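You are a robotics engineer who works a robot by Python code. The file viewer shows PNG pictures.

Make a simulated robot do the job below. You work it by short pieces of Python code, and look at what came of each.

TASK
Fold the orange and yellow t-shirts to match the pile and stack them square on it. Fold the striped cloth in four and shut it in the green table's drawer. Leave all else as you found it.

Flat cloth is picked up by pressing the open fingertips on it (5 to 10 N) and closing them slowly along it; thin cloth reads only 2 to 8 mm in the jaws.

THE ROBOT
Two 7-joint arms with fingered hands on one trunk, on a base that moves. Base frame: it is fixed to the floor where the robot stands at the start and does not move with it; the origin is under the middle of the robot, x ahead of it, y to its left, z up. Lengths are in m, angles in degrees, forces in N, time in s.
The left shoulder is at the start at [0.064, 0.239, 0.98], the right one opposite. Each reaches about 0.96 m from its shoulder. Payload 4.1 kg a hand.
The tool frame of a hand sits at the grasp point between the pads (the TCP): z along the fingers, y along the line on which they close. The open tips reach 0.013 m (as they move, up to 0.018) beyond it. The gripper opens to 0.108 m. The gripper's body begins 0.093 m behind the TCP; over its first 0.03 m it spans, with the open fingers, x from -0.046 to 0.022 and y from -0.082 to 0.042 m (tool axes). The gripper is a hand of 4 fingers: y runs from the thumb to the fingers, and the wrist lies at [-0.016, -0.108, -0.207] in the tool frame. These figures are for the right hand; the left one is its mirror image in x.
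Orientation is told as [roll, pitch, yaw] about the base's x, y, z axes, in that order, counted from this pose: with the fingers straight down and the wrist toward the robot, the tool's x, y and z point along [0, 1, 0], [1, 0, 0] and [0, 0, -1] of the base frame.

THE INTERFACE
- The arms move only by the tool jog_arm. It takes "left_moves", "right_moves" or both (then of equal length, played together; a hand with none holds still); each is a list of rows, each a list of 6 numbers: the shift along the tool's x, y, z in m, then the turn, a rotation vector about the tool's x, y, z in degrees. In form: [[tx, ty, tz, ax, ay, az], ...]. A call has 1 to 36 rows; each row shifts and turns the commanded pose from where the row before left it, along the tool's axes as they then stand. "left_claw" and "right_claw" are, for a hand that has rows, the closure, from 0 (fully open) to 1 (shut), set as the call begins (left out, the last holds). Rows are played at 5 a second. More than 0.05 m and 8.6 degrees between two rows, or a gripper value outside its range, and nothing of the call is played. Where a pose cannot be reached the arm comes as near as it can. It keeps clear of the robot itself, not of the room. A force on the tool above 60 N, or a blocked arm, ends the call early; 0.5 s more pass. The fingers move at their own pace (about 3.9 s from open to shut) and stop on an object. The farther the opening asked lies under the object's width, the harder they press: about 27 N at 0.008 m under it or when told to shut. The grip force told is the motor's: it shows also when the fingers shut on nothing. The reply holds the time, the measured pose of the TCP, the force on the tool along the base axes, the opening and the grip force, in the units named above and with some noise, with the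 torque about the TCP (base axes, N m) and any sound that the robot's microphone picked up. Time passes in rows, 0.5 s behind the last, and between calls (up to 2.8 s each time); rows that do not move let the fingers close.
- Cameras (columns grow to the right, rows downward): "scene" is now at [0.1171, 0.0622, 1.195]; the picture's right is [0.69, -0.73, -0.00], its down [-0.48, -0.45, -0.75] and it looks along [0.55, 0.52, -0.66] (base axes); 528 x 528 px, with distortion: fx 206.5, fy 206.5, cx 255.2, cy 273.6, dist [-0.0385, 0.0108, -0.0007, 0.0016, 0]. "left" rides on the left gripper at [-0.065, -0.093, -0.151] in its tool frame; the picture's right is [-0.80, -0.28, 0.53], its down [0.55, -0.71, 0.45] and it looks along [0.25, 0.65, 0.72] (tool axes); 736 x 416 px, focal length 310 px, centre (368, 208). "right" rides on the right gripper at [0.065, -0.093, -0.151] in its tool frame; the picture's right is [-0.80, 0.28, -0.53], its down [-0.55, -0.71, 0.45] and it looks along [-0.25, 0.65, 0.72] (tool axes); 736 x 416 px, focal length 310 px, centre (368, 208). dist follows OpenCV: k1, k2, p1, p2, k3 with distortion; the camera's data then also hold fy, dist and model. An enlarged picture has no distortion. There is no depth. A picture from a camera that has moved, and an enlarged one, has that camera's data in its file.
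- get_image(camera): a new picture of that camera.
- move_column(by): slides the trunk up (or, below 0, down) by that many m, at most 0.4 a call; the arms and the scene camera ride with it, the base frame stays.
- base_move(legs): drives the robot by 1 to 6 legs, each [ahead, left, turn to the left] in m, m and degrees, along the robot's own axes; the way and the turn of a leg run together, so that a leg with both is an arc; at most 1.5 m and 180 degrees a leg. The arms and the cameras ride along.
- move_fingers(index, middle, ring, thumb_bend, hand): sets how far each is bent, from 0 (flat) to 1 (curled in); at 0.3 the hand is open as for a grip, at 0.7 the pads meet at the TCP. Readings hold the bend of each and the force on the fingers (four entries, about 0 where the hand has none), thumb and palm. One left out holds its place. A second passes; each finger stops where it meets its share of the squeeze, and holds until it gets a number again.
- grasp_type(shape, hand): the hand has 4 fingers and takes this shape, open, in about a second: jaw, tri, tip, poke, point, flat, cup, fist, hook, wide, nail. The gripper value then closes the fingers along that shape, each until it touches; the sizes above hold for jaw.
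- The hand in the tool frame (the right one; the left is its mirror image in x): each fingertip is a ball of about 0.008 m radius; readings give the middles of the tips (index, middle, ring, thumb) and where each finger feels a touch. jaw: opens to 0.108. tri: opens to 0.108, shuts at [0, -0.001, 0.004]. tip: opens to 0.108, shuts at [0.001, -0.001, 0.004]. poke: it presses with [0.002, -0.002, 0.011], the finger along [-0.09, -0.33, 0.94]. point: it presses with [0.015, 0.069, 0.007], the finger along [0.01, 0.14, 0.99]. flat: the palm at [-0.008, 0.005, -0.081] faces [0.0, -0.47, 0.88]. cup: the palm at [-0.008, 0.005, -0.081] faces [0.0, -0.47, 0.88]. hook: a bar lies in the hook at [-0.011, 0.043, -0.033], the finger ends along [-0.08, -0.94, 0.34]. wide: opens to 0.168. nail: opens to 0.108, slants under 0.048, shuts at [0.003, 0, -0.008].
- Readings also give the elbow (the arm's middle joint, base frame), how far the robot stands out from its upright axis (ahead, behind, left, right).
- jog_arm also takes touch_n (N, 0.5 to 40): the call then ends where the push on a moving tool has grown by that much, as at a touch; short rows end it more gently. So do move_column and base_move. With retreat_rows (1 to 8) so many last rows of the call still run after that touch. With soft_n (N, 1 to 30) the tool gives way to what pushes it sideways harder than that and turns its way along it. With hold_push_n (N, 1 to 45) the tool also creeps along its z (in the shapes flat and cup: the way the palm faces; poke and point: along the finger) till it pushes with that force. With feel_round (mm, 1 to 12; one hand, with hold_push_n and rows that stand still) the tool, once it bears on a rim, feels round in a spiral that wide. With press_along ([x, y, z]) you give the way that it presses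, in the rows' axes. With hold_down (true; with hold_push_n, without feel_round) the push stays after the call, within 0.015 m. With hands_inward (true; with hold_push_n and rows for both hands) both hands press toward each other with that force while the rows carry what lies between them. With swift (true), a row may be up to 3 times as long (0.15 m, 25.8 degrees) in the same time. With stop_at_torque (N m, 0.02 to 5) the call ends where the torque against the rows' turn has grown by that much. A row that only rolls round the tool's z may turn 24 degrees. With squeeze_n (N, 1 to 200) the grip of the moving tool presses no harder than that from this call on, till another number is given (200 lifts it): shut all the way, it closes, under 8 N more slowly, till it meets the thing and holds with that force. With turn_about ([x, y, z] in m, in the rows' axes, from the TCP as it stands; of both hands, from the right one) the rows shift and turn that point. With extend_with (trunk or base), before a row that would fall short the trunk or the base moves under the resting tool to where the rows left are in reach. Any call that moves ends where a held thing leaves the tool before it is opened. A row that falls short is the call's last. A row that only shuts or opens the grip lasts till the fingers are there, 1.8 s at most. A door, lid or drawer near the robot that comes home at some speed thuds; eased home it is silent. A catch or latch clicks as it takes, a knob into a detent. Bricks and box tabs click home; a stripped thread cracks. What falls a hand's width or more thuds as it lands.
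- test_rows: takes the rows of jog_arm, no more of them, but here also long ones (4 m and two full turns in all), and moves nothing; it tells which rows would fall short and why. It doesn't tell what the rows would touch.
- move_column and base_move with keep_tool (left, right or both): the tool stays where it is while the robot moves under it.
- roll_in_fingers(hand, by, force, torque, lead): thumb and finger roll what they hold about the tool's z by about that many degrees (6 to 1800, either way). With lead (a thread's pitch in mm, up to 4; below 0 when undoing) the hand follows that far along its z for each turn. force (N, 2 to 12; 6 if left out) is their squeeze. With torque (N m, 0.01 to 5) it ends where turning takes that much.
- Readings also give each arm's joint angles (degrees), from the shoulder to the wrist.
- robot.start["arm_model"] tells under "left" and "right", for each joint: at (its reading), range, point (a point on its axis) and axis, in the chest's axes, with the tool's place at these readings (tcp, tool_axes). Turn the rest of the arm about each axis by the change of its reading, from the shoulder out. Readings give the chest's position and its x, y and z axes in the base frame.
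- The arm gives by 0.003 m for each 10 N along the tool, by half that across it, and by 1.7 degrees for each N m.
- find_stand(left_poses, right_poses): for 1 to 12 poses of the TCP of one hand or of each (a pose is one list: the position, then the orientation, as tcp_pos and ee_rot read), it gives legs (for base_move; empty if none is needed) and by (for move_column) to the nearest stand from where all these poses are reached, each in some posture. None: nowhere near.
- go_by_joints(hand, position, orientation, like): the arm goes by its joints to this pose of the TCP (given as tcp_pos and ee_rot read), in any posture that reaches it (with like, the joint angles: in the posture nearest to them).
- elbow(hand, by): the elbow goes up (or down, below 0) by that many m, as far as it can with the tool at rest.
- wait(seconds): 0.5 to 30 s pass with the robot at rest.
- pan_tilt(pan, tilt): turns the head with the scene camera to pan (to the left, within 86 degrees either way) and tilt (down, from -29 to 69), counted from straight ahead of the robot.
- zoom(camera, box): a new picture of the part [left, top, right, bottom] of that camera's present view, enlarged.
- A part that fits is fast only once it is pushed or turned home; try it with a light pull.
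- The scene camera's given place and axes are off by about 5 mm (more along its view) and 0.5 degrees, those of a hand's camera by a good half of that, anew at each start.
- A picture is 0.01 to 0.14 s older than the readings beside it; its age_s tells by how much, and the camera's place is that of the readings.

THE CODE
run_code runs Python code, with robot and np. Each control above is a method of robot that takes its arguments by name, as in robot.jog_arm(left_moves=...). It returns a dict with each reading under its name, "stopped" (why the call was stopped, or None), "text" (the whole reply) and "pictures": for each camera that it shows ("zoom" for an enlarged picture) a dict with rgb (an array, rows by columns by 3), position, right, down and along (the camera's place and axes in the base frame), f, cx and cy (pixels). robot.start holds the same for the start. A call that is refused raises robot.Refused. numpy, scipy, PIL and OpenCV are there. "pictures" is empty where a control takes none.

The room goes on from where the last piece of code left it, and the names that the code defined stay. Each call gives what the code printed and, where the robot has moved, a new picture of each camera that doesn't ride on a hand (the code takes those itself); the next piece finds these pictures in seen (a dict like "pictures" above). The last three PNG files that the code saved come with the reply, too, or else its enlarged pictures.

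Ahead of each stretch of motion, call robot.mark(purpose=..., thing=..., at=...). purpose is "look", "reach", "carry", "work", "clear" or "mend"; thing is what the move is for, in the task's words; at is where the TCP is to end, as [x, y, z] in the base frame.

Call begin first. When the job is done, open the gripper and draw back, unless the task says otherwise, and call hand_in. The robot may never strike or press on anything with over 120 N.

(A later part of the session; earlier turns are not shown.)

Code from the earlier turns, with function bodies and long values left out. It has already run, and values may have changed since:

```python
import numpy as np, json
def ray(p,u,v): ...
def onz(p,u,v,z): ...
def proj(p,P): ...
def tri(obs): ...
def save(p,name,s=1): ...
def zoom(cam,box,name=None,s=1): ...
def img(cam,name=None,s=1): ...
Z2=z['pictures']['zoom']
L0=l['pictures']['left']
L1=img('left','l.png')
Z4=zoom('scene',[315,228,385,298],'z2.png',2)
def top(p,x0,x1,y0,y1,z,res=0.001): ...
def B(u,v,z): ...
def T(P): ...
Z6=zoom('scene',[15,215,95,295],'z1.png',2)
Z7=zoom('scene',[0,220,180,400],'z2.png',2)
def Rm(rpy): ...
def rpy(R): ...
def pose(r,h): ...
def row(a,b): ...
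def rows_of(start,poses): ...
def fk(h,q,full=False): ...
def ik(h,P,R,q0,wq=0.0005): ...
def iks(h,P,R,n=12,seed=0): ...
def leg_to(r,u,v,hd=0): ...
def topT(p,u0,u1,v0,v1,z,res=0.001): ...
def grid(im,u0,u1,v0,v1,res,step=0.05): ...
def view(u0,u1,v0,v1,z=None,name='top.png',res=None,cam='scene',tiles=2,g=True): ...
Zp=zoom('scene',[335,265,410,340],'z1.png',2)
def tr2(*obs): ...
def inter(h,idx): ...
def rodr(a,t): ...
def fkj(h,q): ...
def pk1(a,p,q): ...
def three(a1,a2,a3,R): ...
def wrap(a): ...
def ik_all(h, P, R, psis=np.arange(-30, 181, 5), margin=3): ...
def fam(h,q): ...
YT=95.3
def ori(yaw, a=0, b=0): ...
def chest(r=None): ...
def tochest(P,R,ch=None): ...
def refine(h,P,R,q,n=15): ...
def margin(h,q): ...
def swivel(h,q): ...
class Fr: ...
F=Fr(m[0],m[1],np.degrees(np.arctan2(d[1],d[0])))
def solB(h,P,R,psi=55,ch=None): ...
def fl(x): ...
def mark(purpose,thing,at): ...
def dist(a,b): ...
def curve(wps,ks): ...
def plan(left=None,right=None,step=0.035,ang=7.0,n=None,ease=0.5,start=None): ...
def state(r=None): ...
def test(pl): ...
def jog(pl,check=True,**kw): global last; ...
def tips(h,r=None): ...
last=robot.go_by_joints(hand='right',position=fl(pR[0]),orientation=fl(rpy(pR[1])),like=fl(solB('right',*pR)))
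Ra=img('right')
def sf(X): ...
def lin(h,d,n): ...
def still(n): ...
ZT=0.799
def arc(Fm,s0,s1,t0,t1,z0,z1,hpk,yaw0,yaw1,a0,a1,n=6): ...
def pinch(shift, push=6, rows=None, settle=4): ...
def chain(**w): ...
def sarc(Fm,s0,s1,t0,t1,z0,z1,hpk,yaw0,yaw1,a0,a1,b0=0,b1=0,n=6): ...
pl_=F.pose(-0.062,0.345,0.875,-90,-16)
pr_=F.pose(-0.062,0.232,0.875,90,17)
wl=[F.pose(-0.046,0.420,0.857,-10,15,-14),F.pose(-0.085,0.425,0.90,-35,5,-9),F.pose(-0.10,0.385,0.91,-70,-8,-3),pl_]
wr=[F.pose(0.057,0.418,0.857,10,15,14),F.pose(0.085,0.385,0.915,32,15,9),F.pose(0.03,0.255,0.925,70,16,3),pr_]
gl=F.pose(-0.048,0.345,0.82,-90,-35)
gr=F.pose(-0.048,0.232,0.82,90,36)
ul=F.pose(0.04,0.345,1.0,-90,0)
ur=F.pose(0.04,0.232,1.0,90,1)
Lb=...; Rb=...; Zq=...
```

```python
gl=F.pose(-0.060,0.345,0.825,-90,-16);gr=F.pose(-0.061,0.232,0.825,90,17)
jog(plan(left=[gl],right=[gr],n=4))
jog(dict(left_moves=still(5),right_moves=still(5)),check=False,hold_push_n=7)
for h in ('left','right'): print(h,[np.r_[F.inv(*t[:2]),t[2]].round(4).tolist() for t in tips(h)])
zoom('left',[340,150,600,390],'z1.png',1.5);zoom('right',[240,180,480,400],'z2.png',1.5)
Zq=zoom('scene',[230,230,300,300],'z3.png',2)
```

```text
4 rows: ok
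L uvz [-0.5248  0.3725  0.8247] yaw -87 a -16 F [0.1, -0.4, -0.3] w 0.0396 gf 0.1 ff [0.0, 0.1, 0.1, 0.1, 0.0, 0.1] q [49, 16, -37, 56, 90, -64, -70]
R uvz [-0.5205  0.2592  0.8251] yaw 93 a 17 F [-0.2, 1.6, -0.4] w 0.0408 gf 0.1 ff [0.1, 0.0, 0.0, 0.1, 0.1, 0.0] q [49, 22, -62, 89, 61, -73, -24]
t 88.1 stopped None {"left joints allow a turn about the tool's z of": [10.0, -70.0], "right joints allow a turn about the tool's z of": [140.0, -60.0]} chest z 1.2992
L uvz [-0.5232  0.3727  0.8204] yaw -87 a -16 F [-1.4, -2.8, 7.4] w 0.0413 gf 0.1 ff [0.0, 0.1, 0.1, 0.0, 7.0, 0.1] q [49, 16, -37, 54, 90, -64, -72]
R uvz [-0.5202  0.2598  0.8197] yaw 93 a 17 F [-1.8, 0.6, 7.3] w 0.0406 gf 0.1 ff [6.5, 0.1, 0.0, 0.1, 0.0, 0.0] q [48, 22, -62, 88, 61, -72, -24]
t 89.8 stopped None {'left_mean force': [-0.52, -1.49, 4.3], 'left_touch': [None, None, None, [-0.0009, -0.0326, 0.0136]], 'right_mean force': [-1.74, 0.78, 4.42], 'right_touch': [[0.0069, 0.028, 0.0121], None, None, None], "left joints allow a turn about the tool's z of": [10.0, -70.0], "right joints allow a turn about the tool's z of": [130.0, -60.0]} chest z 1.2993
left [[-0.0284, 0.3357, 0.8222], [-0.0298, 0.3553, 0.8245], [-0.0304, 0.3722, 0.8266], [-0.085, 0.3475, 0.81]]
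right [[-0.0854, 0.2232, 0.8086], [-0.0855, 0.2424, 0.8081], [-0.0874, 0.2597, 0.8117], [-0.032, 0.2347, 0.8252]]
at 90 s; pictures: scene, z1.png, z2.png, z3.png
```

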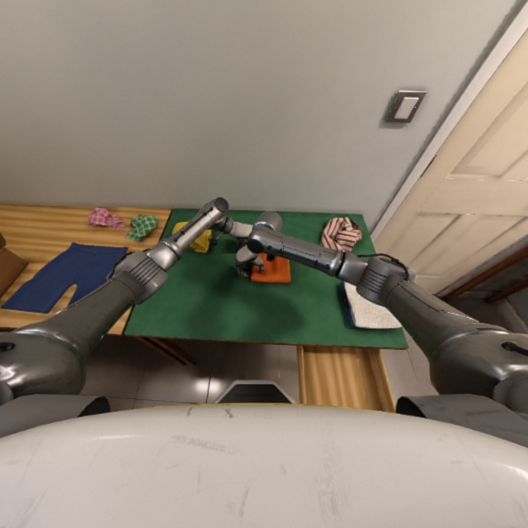

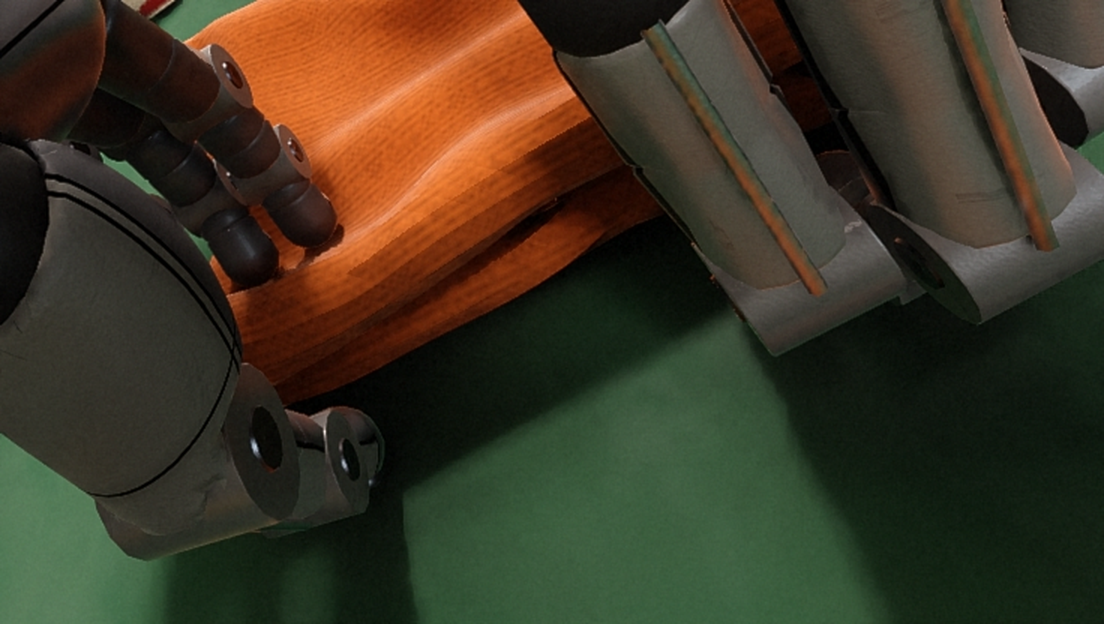

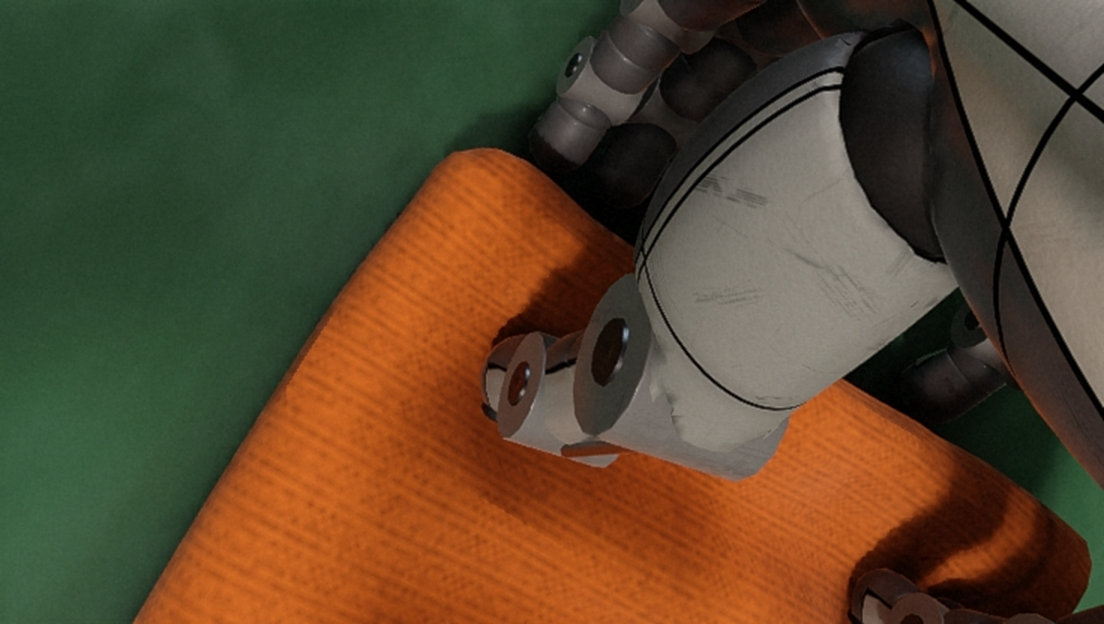

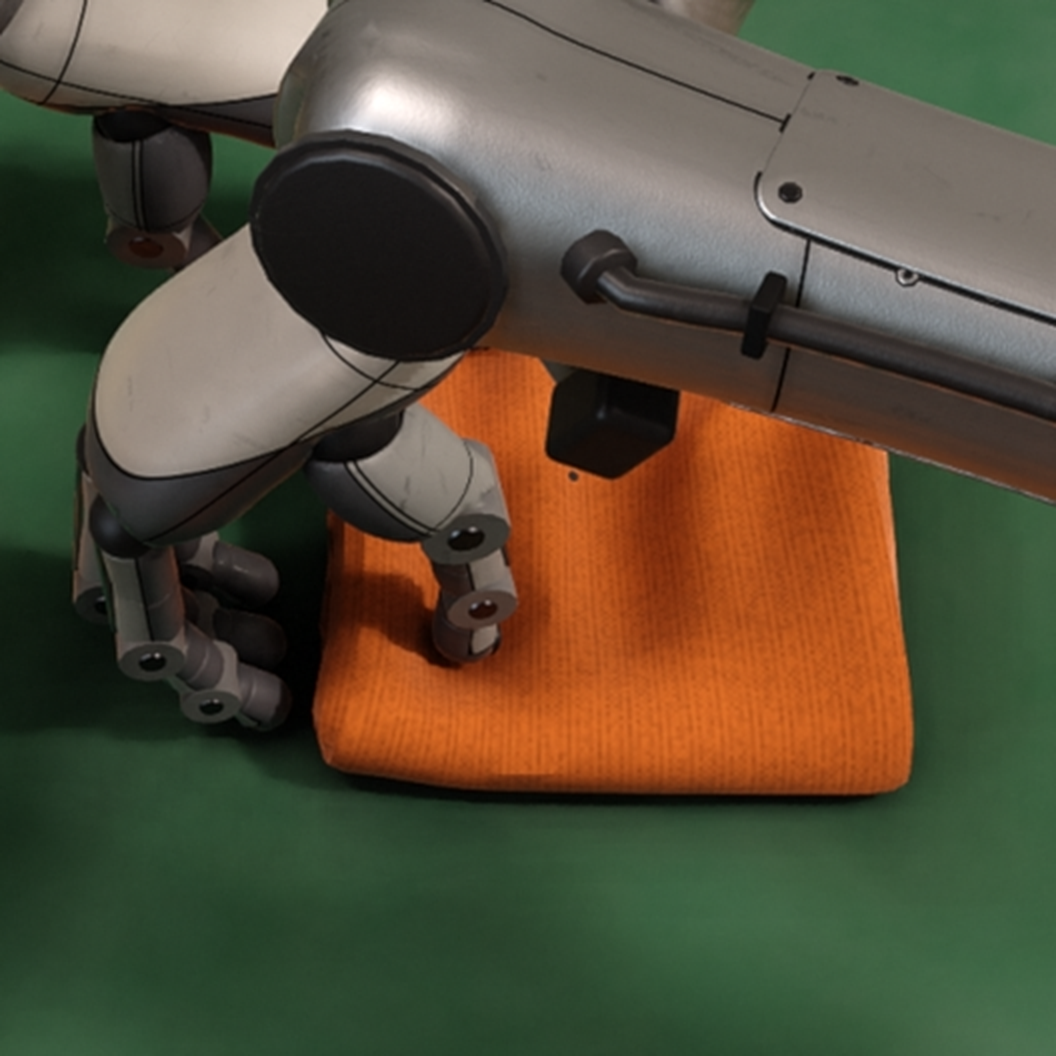

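```python
def scoop_poses(Fm,s_in,t,zs,yaw,sgn,inward,hs,ys,lead=0):
    # s_in: place of the inner tip; zs: height of the outer tip's middle; hs: inner over outer; ys: half gaps
    out=[]
    for h_,y in zip(hs,ys):
        a=np.arcsin(min(0.75,h_/(2*y)))
        out.append(Fm.pose(s_in-inward*(y*np.cos(a)+0.003*np.sin(a)),t,zs+y*np.sin(a)+0.003*np.cos(a),yaw,sgn*np.degrees(a)))
    return out
mark('work','orange t-shirt',F.P(-0.04,0.345,0.817))
l0=scoop_poses(F,-0.029,0.345,0.8097,-90,-1,1,[0.011],[0.029]);r0=scoop_poses(F,-0.031,0.232,0.8092,90,1,1,[0.0115],[0.029])
pl=plan(left=l0,right=r0,n=2,ease=0);pl={k:v+still(1) for k,v in pl.items()}
jog(pl,check=False,hold_push_n=7)
ys=[0.027,0.0243,0.0215,0.0188,0.016,0.0135,0.0115];hs=[0.011,0.011,0.011,0.011,0.0105,0.010,0.0095]
l1=scoop_poses(F,-0.029,0.345,0.8097,-90,-1,1,hs,ys);r1=scoop_poses(F,-0.031,0.232,0.8092,90,1,1,hs,ys)
jog(dict(left_moves=rows_of(l0[0],l1)+still(3),right_moves=rows_of(r0[0],r1)+still(3)),check=False,hold_push_n=6,left_claw=1,right_claw=1)
for h in ('left','right'): print(h,[np.r_[F.inv(*t[:2]),t[2]].round(4).tolist() for t in tips(h)])
zoom('left',[340,150,600,390],'z1.png',1.5);zoom('right',[240,180,480,400],'z2.png',1.5)
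Zq=zoom('scene',[230,230,300,300],'z3.png',2)
```

```text
L uvz [-0.522   0.3727  0.8186] yaw -87 a -11 F [1.3, -2.0, 5.4] w 0.0394 gf 0.0 ff [0.0, 0.1, 0.1, 0.1, 4.9, 0.0] q [50, 16, -40, 55, 87, -64, -67]
R uvz [-0.5177  0.2599  0.8191] yaw 93 a 12 F [1.2, 3.0, 4.9] w 0.0384 gf 0.0 ff [5.5, 0.0, 0.1, 0.0, 0.1, 0.0] q [46, 24, -60, 90, 63, -69, -27]
t 90.9 stopped None {'left_touch': [None, None, None, [-0.0025, -0.0324, 0.0128]], 'right_touch': [[0.0083, 0.03, 0.0143], None, None, None], "left joints allow a turn about the tool's z of": [10.0, -70.0], "right joints allow a turn about the tool's z of": [130.0, -60.0]} chest z 1.2992
L uvz [-0.5061  0.3729  0.8182] yaw -87 a -25 F [1.0, -1.9, 4.2] w 0.0 gf 26.7 ff [0.1, 0.1, 0.0, 0.1, 0.1, 0.0] q [50, 12, -31, 46, 97, -66, -83]
R uvz [-0.5006  0.2613  0.8153] yaw 93 a 25 F [-0.9, 2.0, 3.5] w 0.0 gf 26.3 ff [0.0, 0.0, 0.0, 0.1, 0.0, 0.1] q [50, 21, -65, 87, 58, -77, -22]
t 93.4 stopped None {'left_mean force': [0.63, -1.74, 6.28], 'right_mean force': [-1.31, 1.6, 2.2], "left joints allow a turn about the tool's z of": [10.0, -70.0], "right joints allow a turn about the tool's z of": [140.0, -60.0]} chest z 1.2992
left [[-0.0334, 0.3348, 0.8161], [-0.0338, 0.3559, 0.8154], [-0.0411, 0.3713, 0.8188], [-0.0483, 0.3429, 0.8113]]
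right [[-0.042, 0.2236, 0.8099], [-0.0447, 0.2433, 0.8072], [-0.0423, 0.2592, 0.8134], [-0.0277, 0.2325, 0.8173]]
at 93 s; pictures: scene, z1.png, z2.png, z3.png
```

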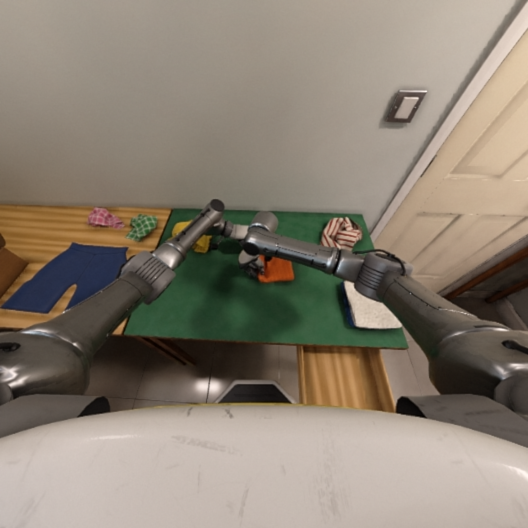

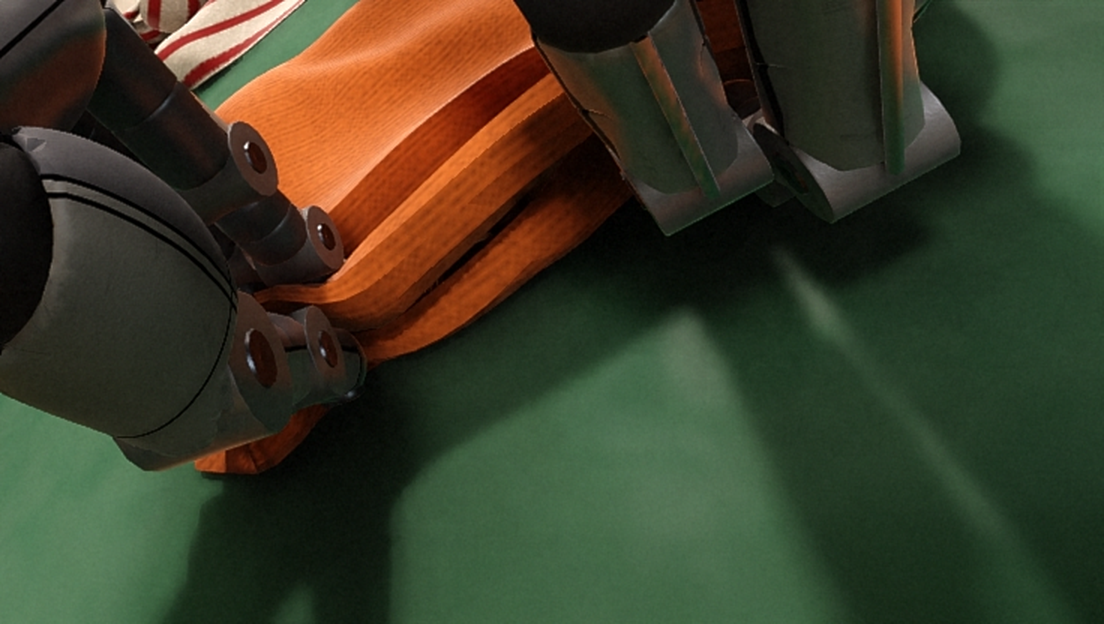

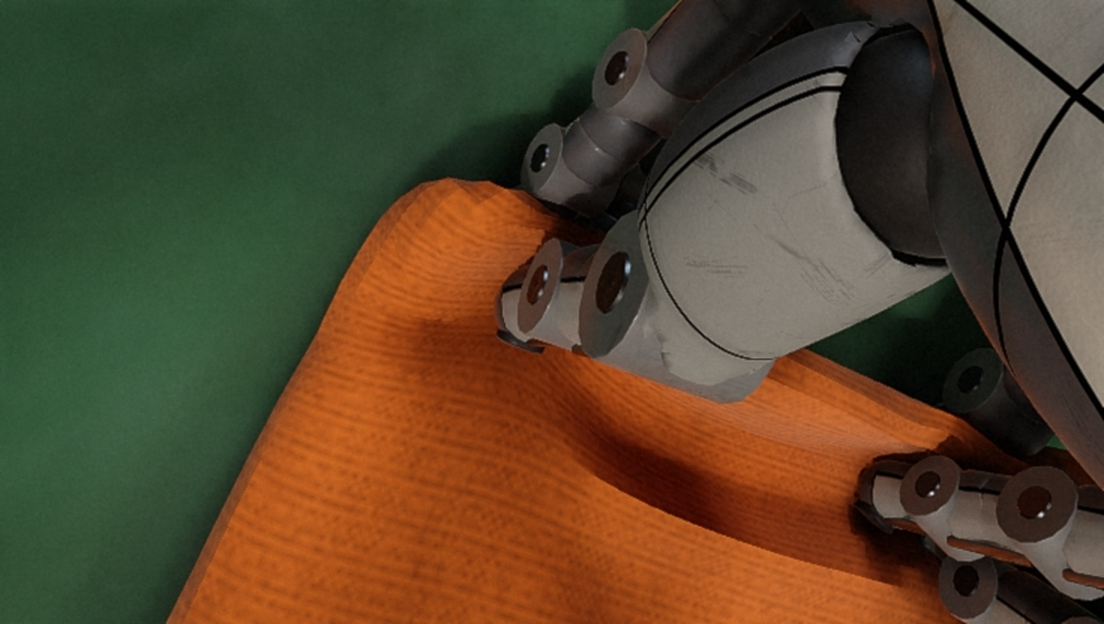

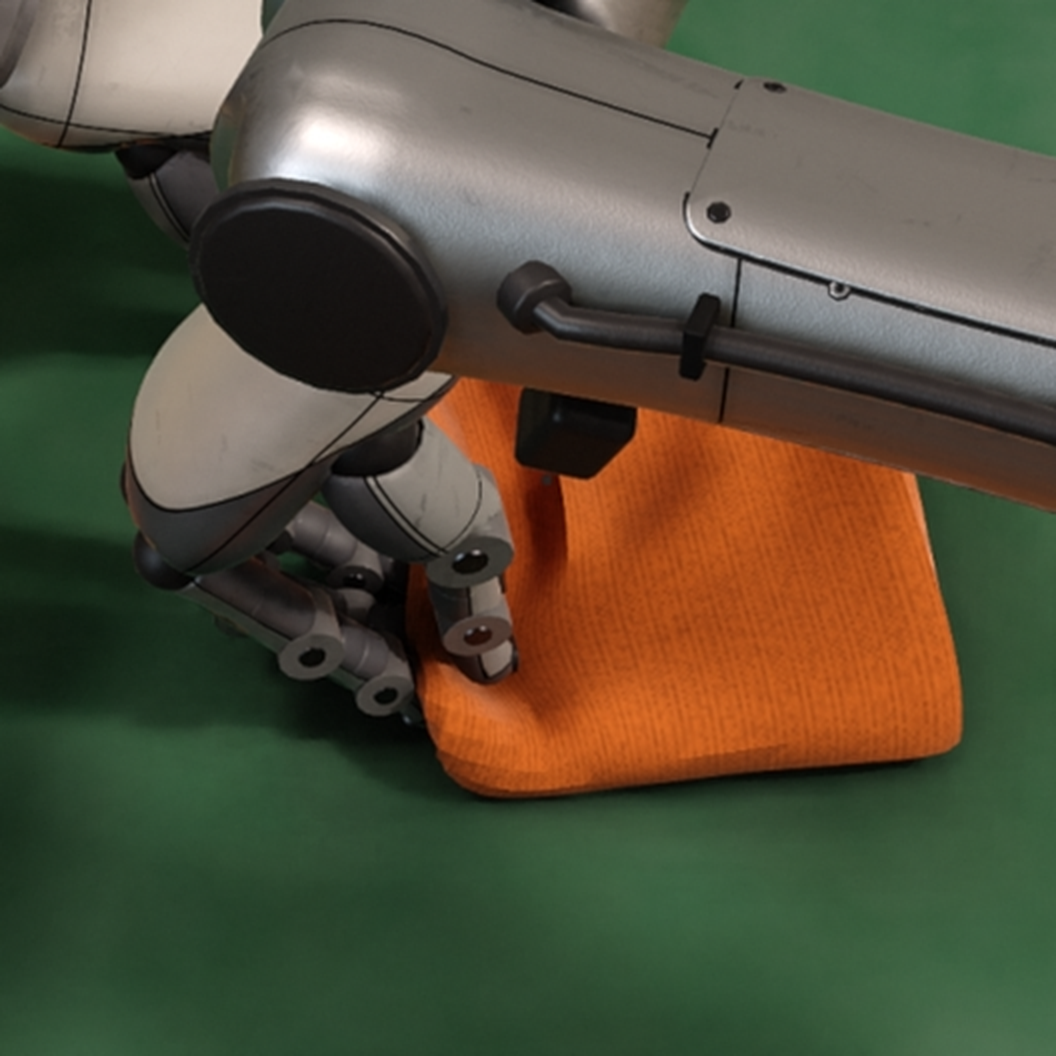

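```python
mark('carry','orange t-shirt',B(-0.05,0.2,0.88))
jog(plan(left=[F.pose(-0.020,0.345,0.868,-90,-20)],right=[F.pose(-0.018,0.232,0.866,90,20)],n=5))
Lb=img('left','l.png',1.5);Rb=img('right','r.png',1.5)
Zq=zoom('scene',[230,225,310,305],'z3.png',2)
```

```text
5 rows: ok
L uvz [-0.4856  0.3746  0.8665] yaw -87 a -20 F [0.9, -2.4, -0.1] w 0.0 gf 27.3 ff [0.0, 0.1, 0.1, 0.0, 0.0, 0.1] q [50, 15, -35, 60, 90, -64, -66]
R uvz [-0.4769  0.2615  0.8643] yaw 93 a 20 F [-1.0, 2.8, -0.6] w 0.0 gf 26.8 ff [0.0, 0.0, 0.0, 0.1, 0.0, 0.0] q [50, 28, -60, 96, 63, -79, -22]
t 95.0 stopped None {"left joints allow a turn about the tool's z of": [20.0, -70.0], "right joints allow a turn about the tool's z of": [140.0, -60.0]} chest z 1.2992
at 95 s; pictures: scene, l.png, r.png, z3.png
```

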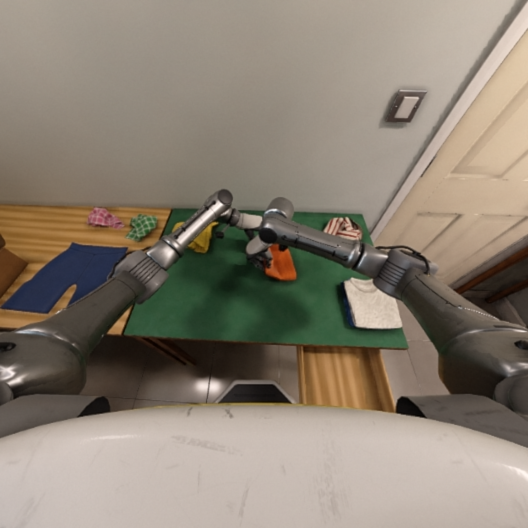

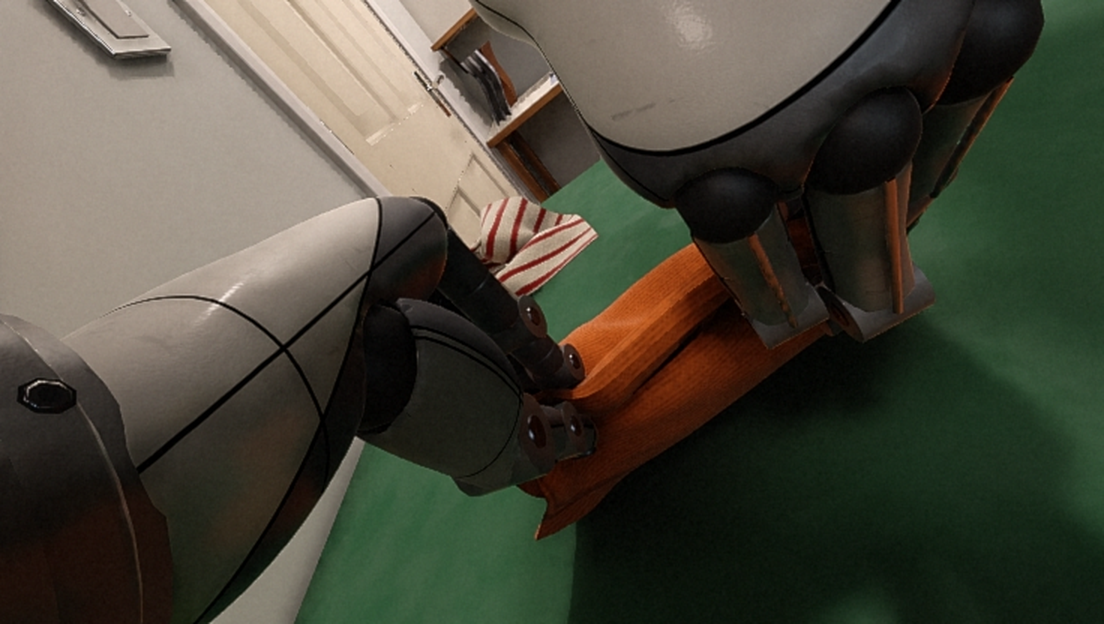

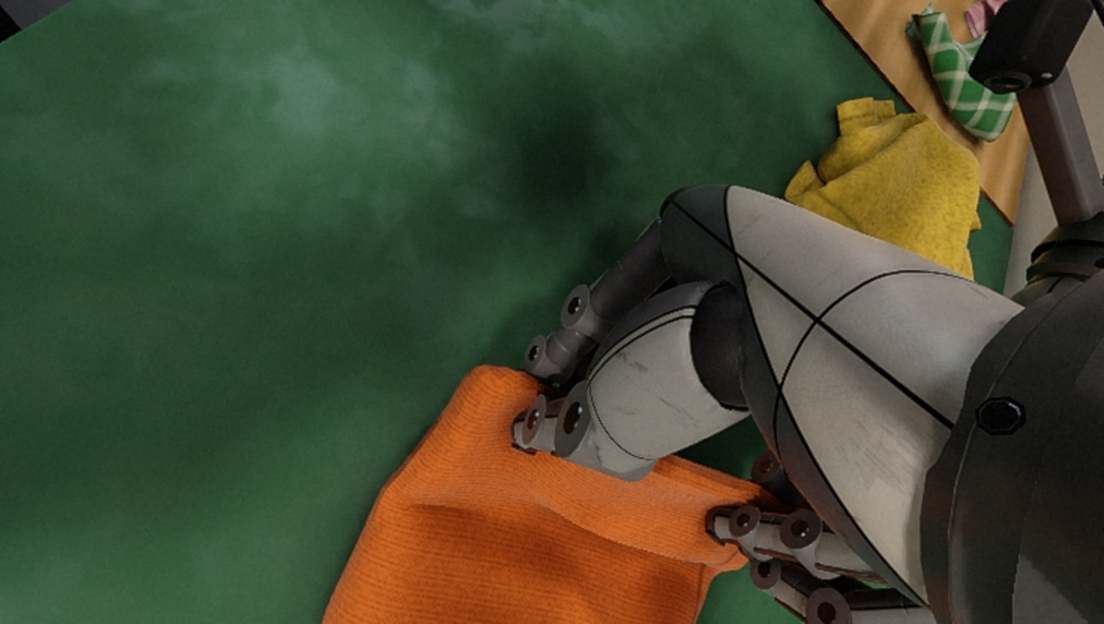

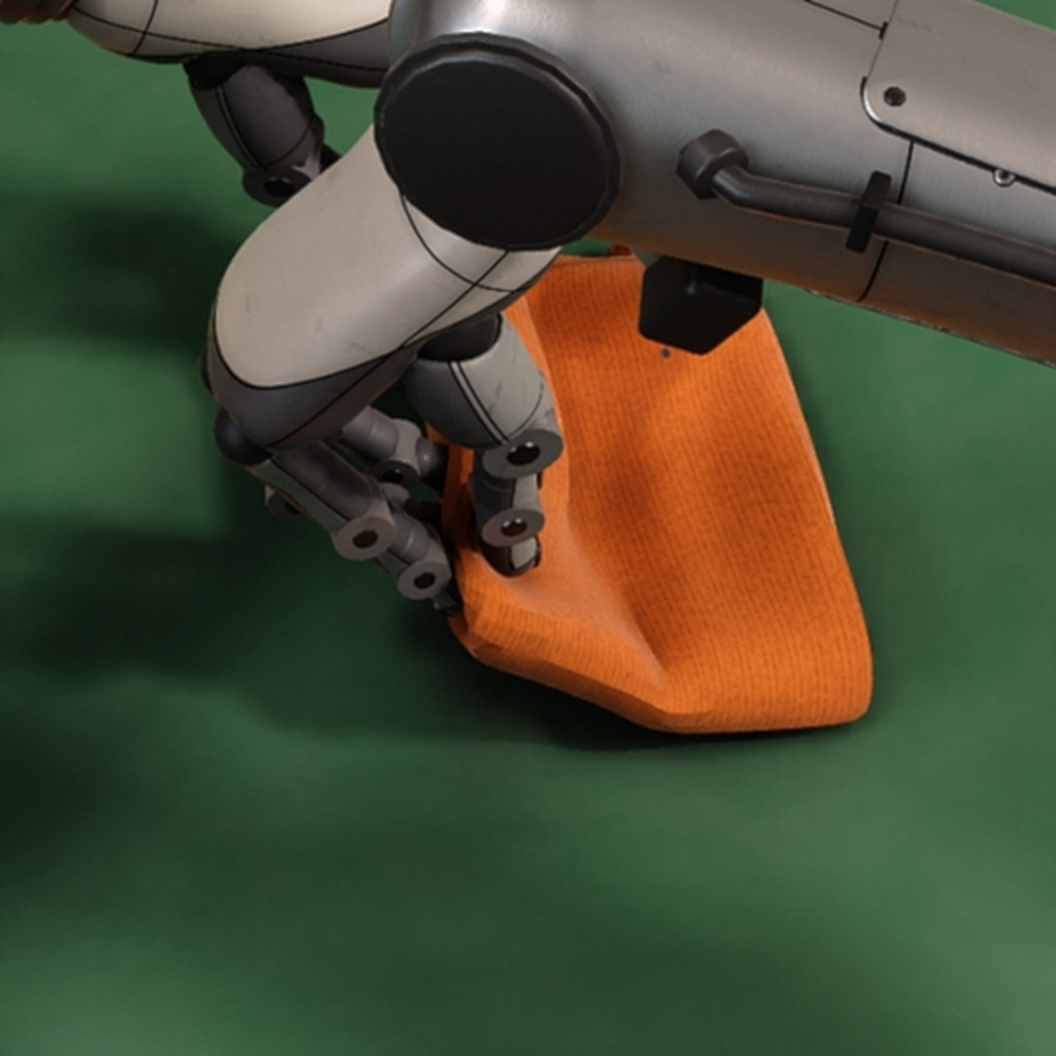

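```python
X,e=tri([(Z7,983/2,274/2),(L0,422,84),(L1,486,200),(Z2,451,356)]);print('handle R',T(X),e)
X,e=tri([(Z7,963/2,373/2),(L0,465,115),(L1,519,234),(Z2,402,404)]);print('handle L',T(X),e)
for zz in (0.2,0.3): print('flange',T(onz(Ra,33/1.5,362/1.5,zz)),'base front',T(onz(Ra,252/1.5,490/1.5,zz)),T(onz(Ra,228/1.5,355/1.5,zz)))
TF=Fr(0,0,0)
wl=[F.pose(0.025,0.345,0.925,-90,-10),F.pose(0.03,0.32,0.98,-90,-2),TF.pose(-0.465,0.247,1.005,-89,0)]
wr=[F.pose(0.025,0.232,0.925,90,10),F.pose(0.03,0.207,0.98,90,2),TF.pose(-0.463,0.134,1.005,91,0)]
jog(plan(left=wl,right=wr,step=0.02,ang=5))
Lb=img('left','l.png',1.5);Rb=img('right','r.png',1.5)
Zq=zoom('scene',[215,215,335,335],'z3.png',2)
```

```text
handle R [-0.1629 -0.3096  0.719 ] [np.float64(0.0007405234741654035), np.float64(0.002881625399116775), np.float64(0.0023257801792855633), np.float64(0.004317195215334578)]
handle L [-0.2605 -0.3109  0.7213] [np.float64(0.0014269541916816625), np.float64(0.0009140609070451531), np.float64(0.0032232478571546422), np.float64(0.0037012103453263807)]
flange [-0.633  -0.4069  0.2   ] base front [-0.6231 -0.061   0.2   ] [-0.7792 -0.2322  0.2   ]
flange [-0.6166 -0.3631  0.3   ] base front [-0.6078 -0.0556  0.3   ] [-0.7465 -0.2078  0.3   ]
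15 rows: ok
L uvz [-0.4646  0.2458  1.0048] yaw -89 a -0 F [0.7, -0.4, -0.3] w 0.0 gf 26.9 ff [0.0, 0.0, 0.0, 0.0, 0.0, 0.0] q [52, 26, -47, 107, 72, -77, -17]
R uvz [-0.4639  0.1338  1.0051] yaw 91 a 0 F [-0.5, 1.8, -0.8] w 0.0 gf 27.0 ff [0.0, 0.0, 0.1, 0.0, 0.0, 0.0] q [40, 43, -45, 134, 70, -76, -6]
t 98.5 stopped None {"left joints allow a turn about the tool's z of": [140.0, -70.0], "right joints allow a turn about the tool's z of": [80.0, -80.0]} chest z 1.3
at 100 s; pictures: scene, l.png, r.png, z3.png
```

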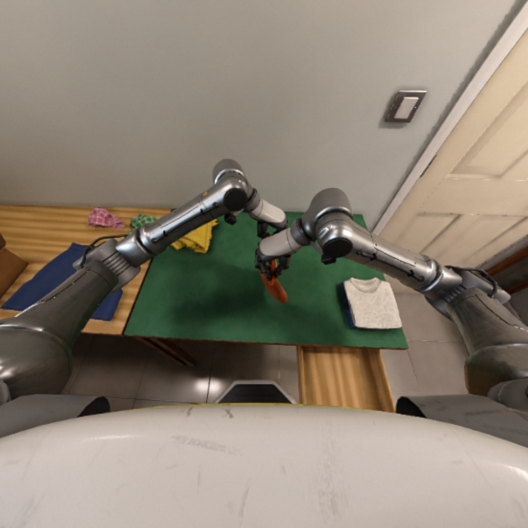

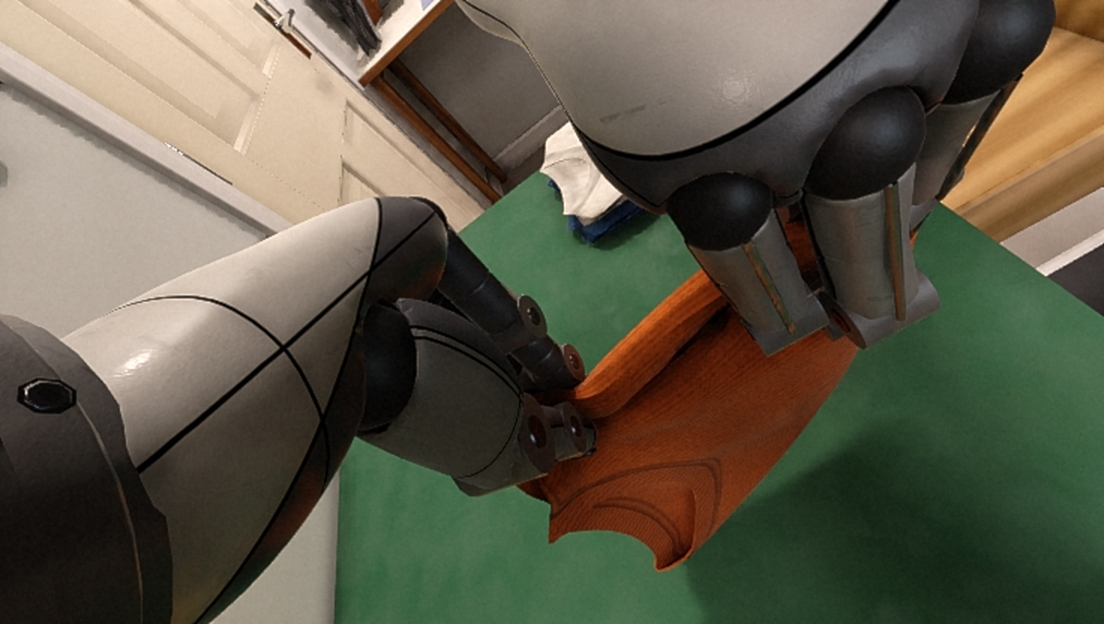

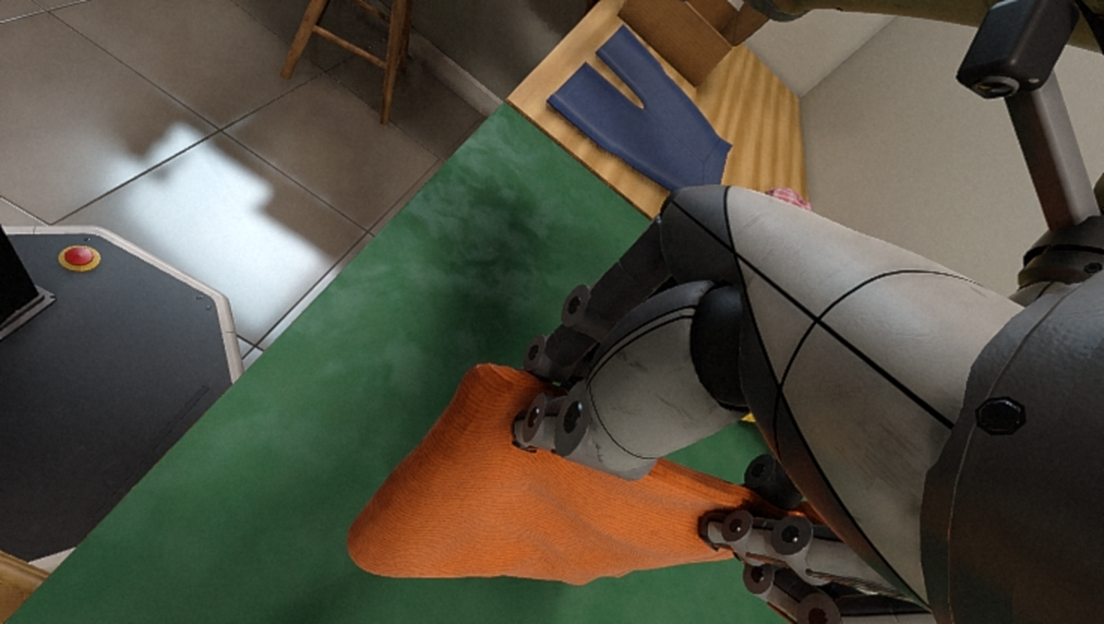

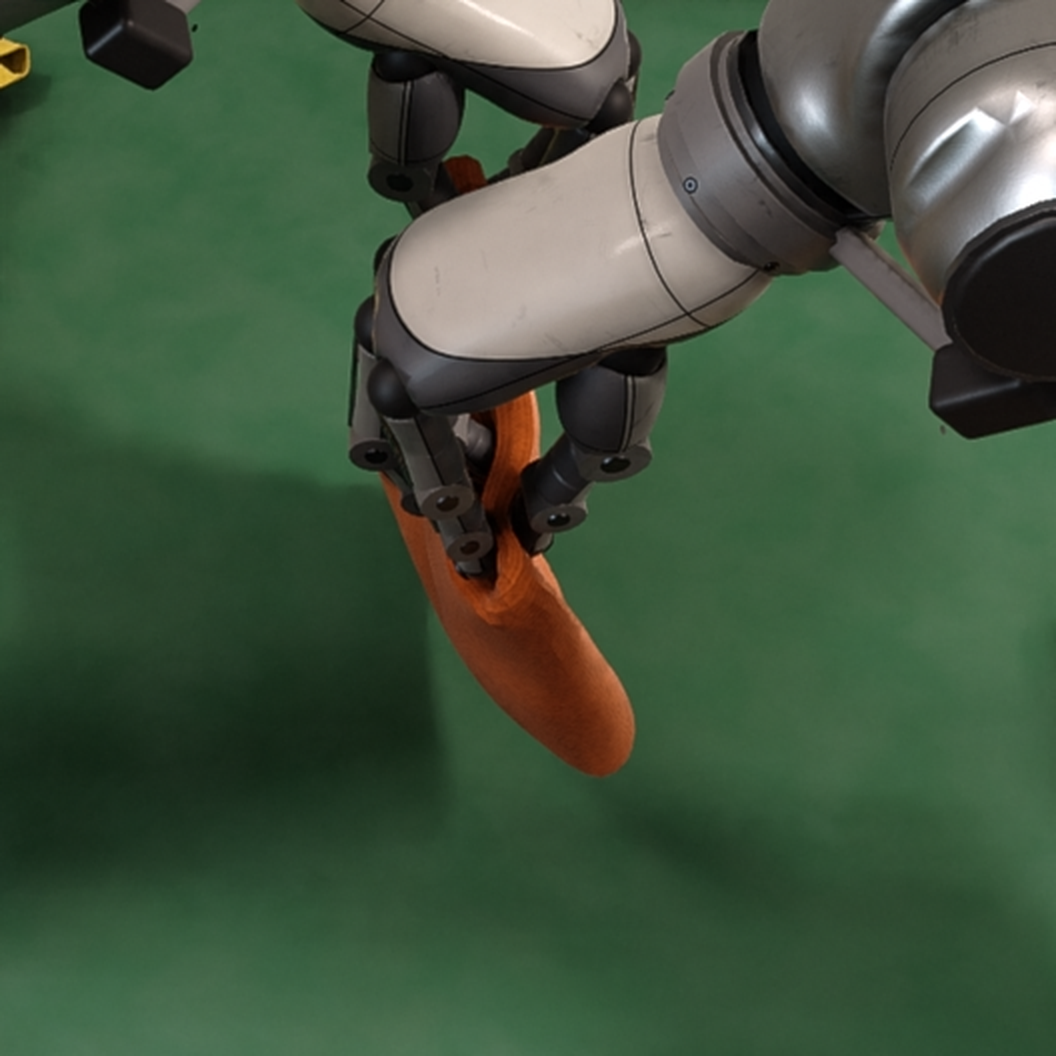

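```python
X,e=tri([(Zq,610/2,765/2),(Rb,355/1.5,550/1.5)]);print('near bottom',T(X),e)
for zz in (0.86,0.87,0.88): print(zz,T(onz(Lb,665/1.5,570/1.5,zz)),T(onz(Rb,580/1.5,583/1.5,zz)))
x,y,hd=last['robot x, y, heading'];c=T([x,y,0])
lg=leg_to(last,c[0]+0.255,c[1]-0.04,hd-YT);print(lg)
mark('carry','orange t-shirt',B(-0.21,0.094,1.005))
last=robot.base_move(legs=[lg]);state();print(T(np.r_[last['robot x, y, heading'][:2],0]),last['robot x, y, heading'])
Lb=img('left','l.png',1.5);Rb=img('right','r.png',1.5)
Zq=zoom('scene',[225,215,345,335],'z3.png',2)
```

```text
near bottom [-0.412   0.1195  0.8594] [np.float64(0.0001703374634086274), np.float64(0.00017033746340847612)]
0.86 [-0.5069  0.2802  0.86  ] [-0.4521  0.2626  0.86  ]
0.87 [-0.5086  0.2768  0.87  ] [-0.4493  0.2562  0.87  ]
0.88 [-0.5103  0.2734  0.88  ] [-0.4465  0.2498  0.88  ]
[-0.050643204904900166, -0.2531012955260409, 0.0]
L uvz [-0.2045  0.2062  1.0049] yaw -89 a -0 F [0.8, -2.3, -0.5] w 0.0 gf 27.4 ff [0.0, 0.0, 0.1, 0.1, 0.0, 0.0] q [52, 26, -47, 107, 72, -77, -17]
R uvz [-0.2033  0.0942  1.005 ] yaw 91 a 0 F [-1.5, 1.7, -0.8] w 0.0 gf 27.0 ff [0.0, 0.0, 0.0, 0.0, 0.0, 0.0] q [40, 43, -45, 134, 71, -76, -6]
t 102.1 stopped None {} chest z 1.3
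[-0.2363 -0.3616  0.    ] [0.6169, 0.3557, 97.7]
at 104 s; pictures: scene, l.png, r.png, z3.png
```

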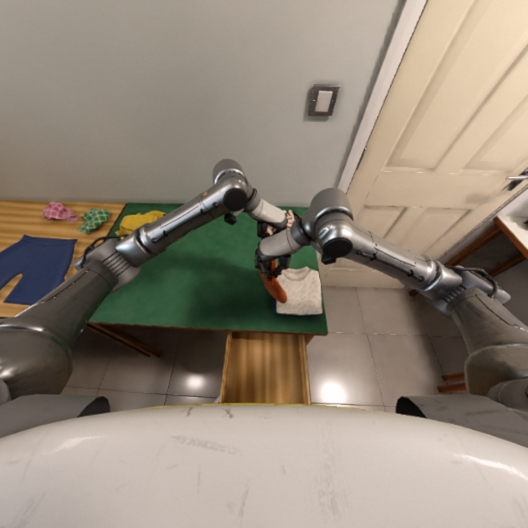

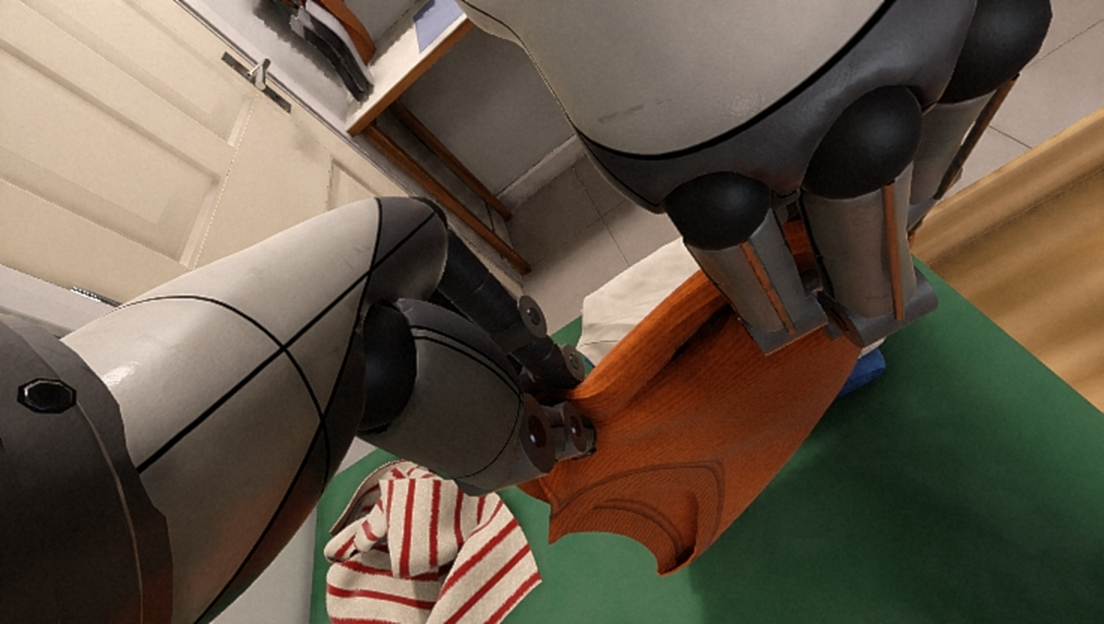

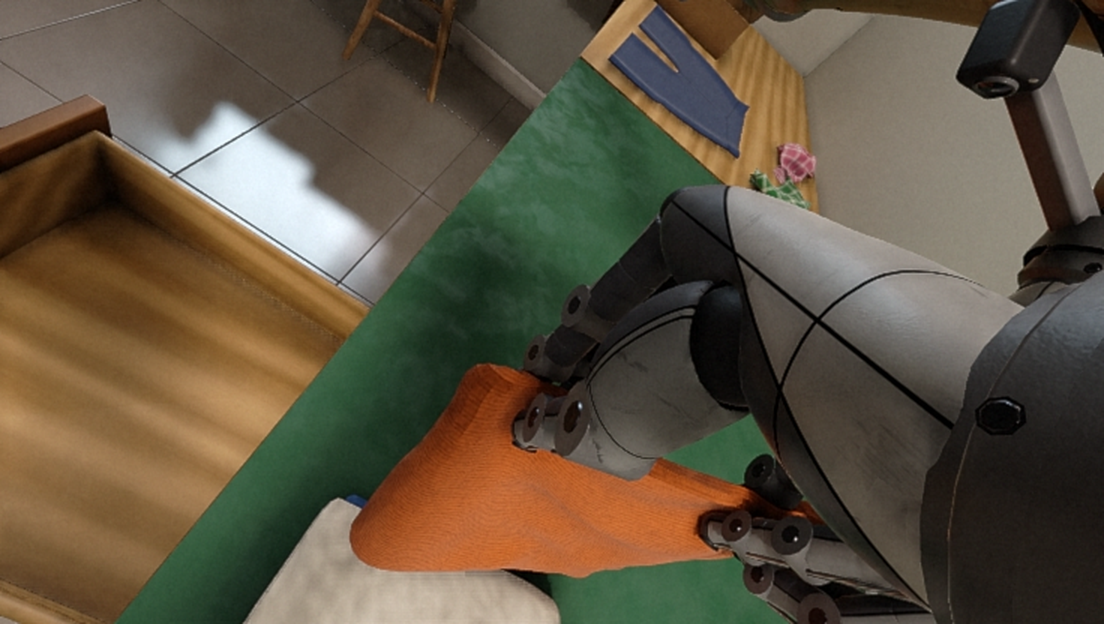

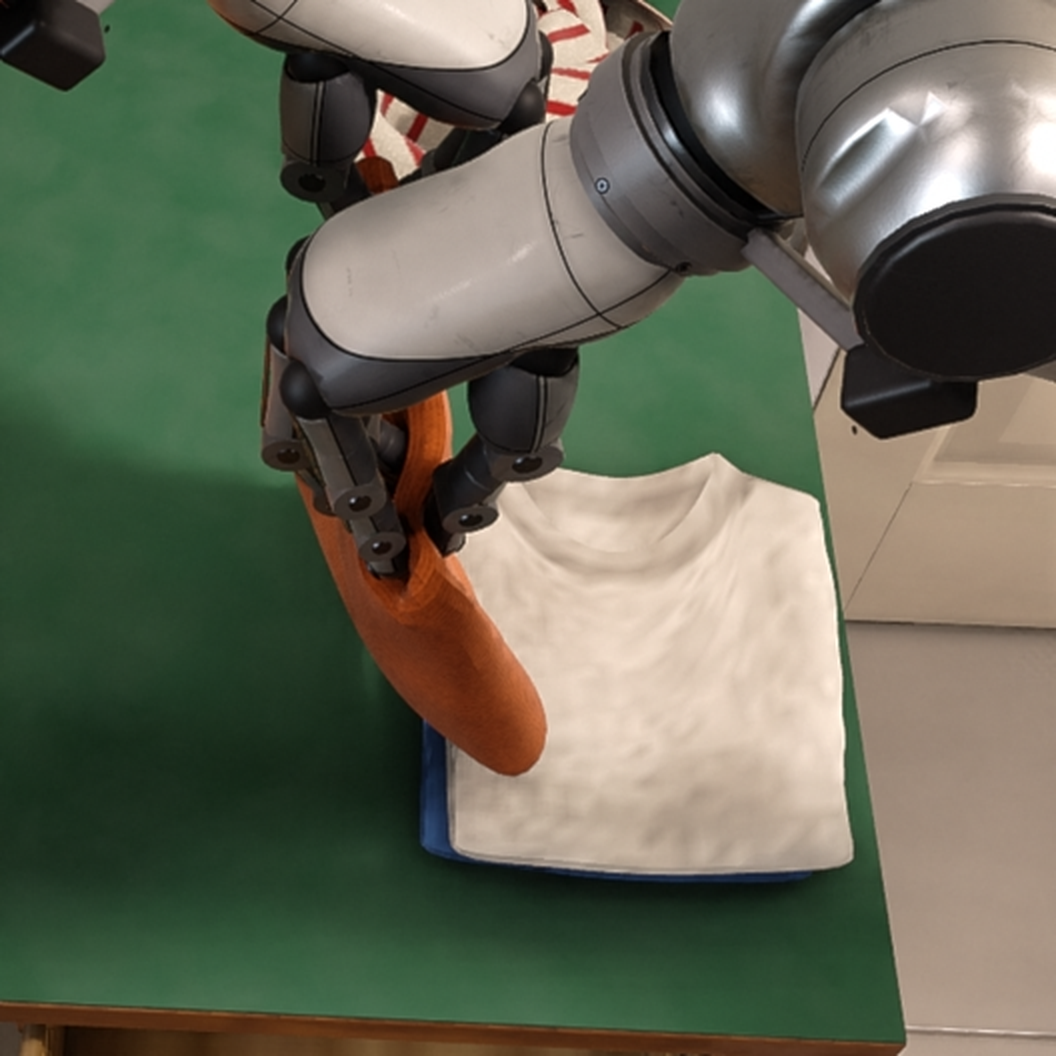

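```python
Zp2=Zq
print('pile FL',tr2((Zp,299,833),(Zq,455,850),(Z6,680,574)),'FR',tr2((Zp,941,850),(Zq,853,858),(Z6,872,255)),'neckR',tr2((Zp,574,176),(Zq,717,454),(Z6,246,344)),'BR',tr2((Zp,764,258),(Zq,818,501),(Z4,549,269)))
print('tab corner',T(onz(Zq,906/2,1046/2,ZT)),'R cam pile FL',T(onz(Rb,338/1.5,498/1.5,0.838)),'L cam BR',T(onz(Lb,583/1.5,298/1.5,0.84)))
wl=[TF.pose(-0.15,0.205,1.0,-89,42)];wr=[TF.pose(-0.155,0.092,1.0,91,-42)]
el=TF.pose(-0.04,0.205,0.87,-89,50);er=TF.pose(-0.04,0.092,0.87,91,-50)
if chain(left=wl+[el],right=wr+[er]):
    jog(plan(left=wl,right=wr,step=0.02,ang=6))
    Lb=img('left','l.png',1.5);Rb=img('right','r.png',1.5)
    Zq=zoom('scene',[225,215,345,335],'z3.png',2)
```

```text
pile FL (array([-0.1795,  0.0531,  0.8432]), array([0.0006, 0.004 , 0.0046])) FR (array([-0.022 ,  0.0605,  0.8325]), array([0.0024, 0.0031, 0.0052])) neckR (array([-0.0598,  0.2476,  0.8413]), array([0.0015, 0.0032, 0.0046])) BR (array([-0.0177,  0.2204,  0.8448]), array([0.0007, 0.0014, 0.002 ]))
tab corner [ 0.0008 -0.0048  0.799 ] R cam pile FL [-0.1748  0.0582  0.838 ] L cam BR [-0.0193  0.224   0.84  ]
2 rows: left hand would fall short: row 2 (row 2: the arm would meet the robot's body; short by 0.061 m and 3.0 degrees; no clear posture reaches the last pose from here; it does with the base 0.0 m ahead and -0.1 to the left and the trunk moved by -0.3; it does with the tool turned by [3.0, -30.0, 0.0] degrees about the base axes; with extend_with the robot looks for a place from which the rows are in reach)
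at 104 s; pictures: scene
```

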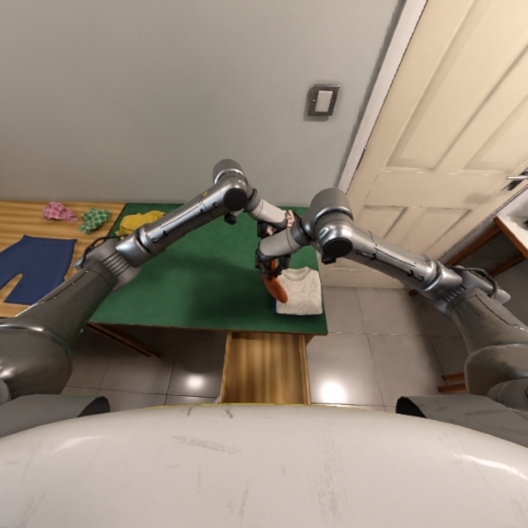

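```python
for a,b in ((40,0),(33,0),(26,0),(40,-15),(40,15),(33,-15),(33,15)):
    print(a,b,end=' ')
    wl=[TF.pose(-0.15,0.205,1.0,-89,40,b/2)];wr=[TF.pose(-0.155,0.092,1.0,91,-42)]
    el=TF.pose(-0.04,0.205,0.87,-89,a,b);er=TF.pose(-0.04,0.092,0.87,91,-45)
    t=robot.test_rows(left_moves=rows_of(pose(last,'left'),wl+[el]),right_moves=rows_of(pose(last,'right'),wr+[er]))['text']
    print(t[:150].replace('\n',' '))
```

```text
40 0 left hand would fall short: row 2 (row 2: the arm would meet the robot's body; short by 0.025 m and 0.0 degrees; the last pose is in reach with the tr
33 0 every row is in reach left fingertips at the last pose, as now bent (base frame): [[0.762, 0.929, 0.863], [0.76, 0.949, 0.864], [0.757, 0.965, 0.87], 
26 0 every row is in reach left fingertips at the last pose, as now bent (base frame): [[0.763, 0.929, 0.863], [0.76, 0.949, 0.864], [0.757, 0.965, 0.87], 
40 -15 left hand would fall short: row 2 (row 2: the arm would meet the robot's body; short by 0.059 m and 3.0 degrees; no clear posture reaches the last pos
40 15 every row is in reach left fingertips at the last pose, as now bent (base frame): [[0.76, 0.931, 0.861], [0.761, 0.95, 0.866], [0.761, 0.964, 0.875], 
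33 -15 left hand would fall short: row 2 (row 2: the arm would meet the robot's body; short by 0.037 m and 2.0 degrees; the last pose is in reach with the tr
33 15 every row is in reach left fingertips at the last pose, as now bent (base frame): [[0.761, 0.931, 0.861], [0.761, 0.95, 0.867], [0.761, 0.964, 0.876],
at 104 s; pictures: scene
```

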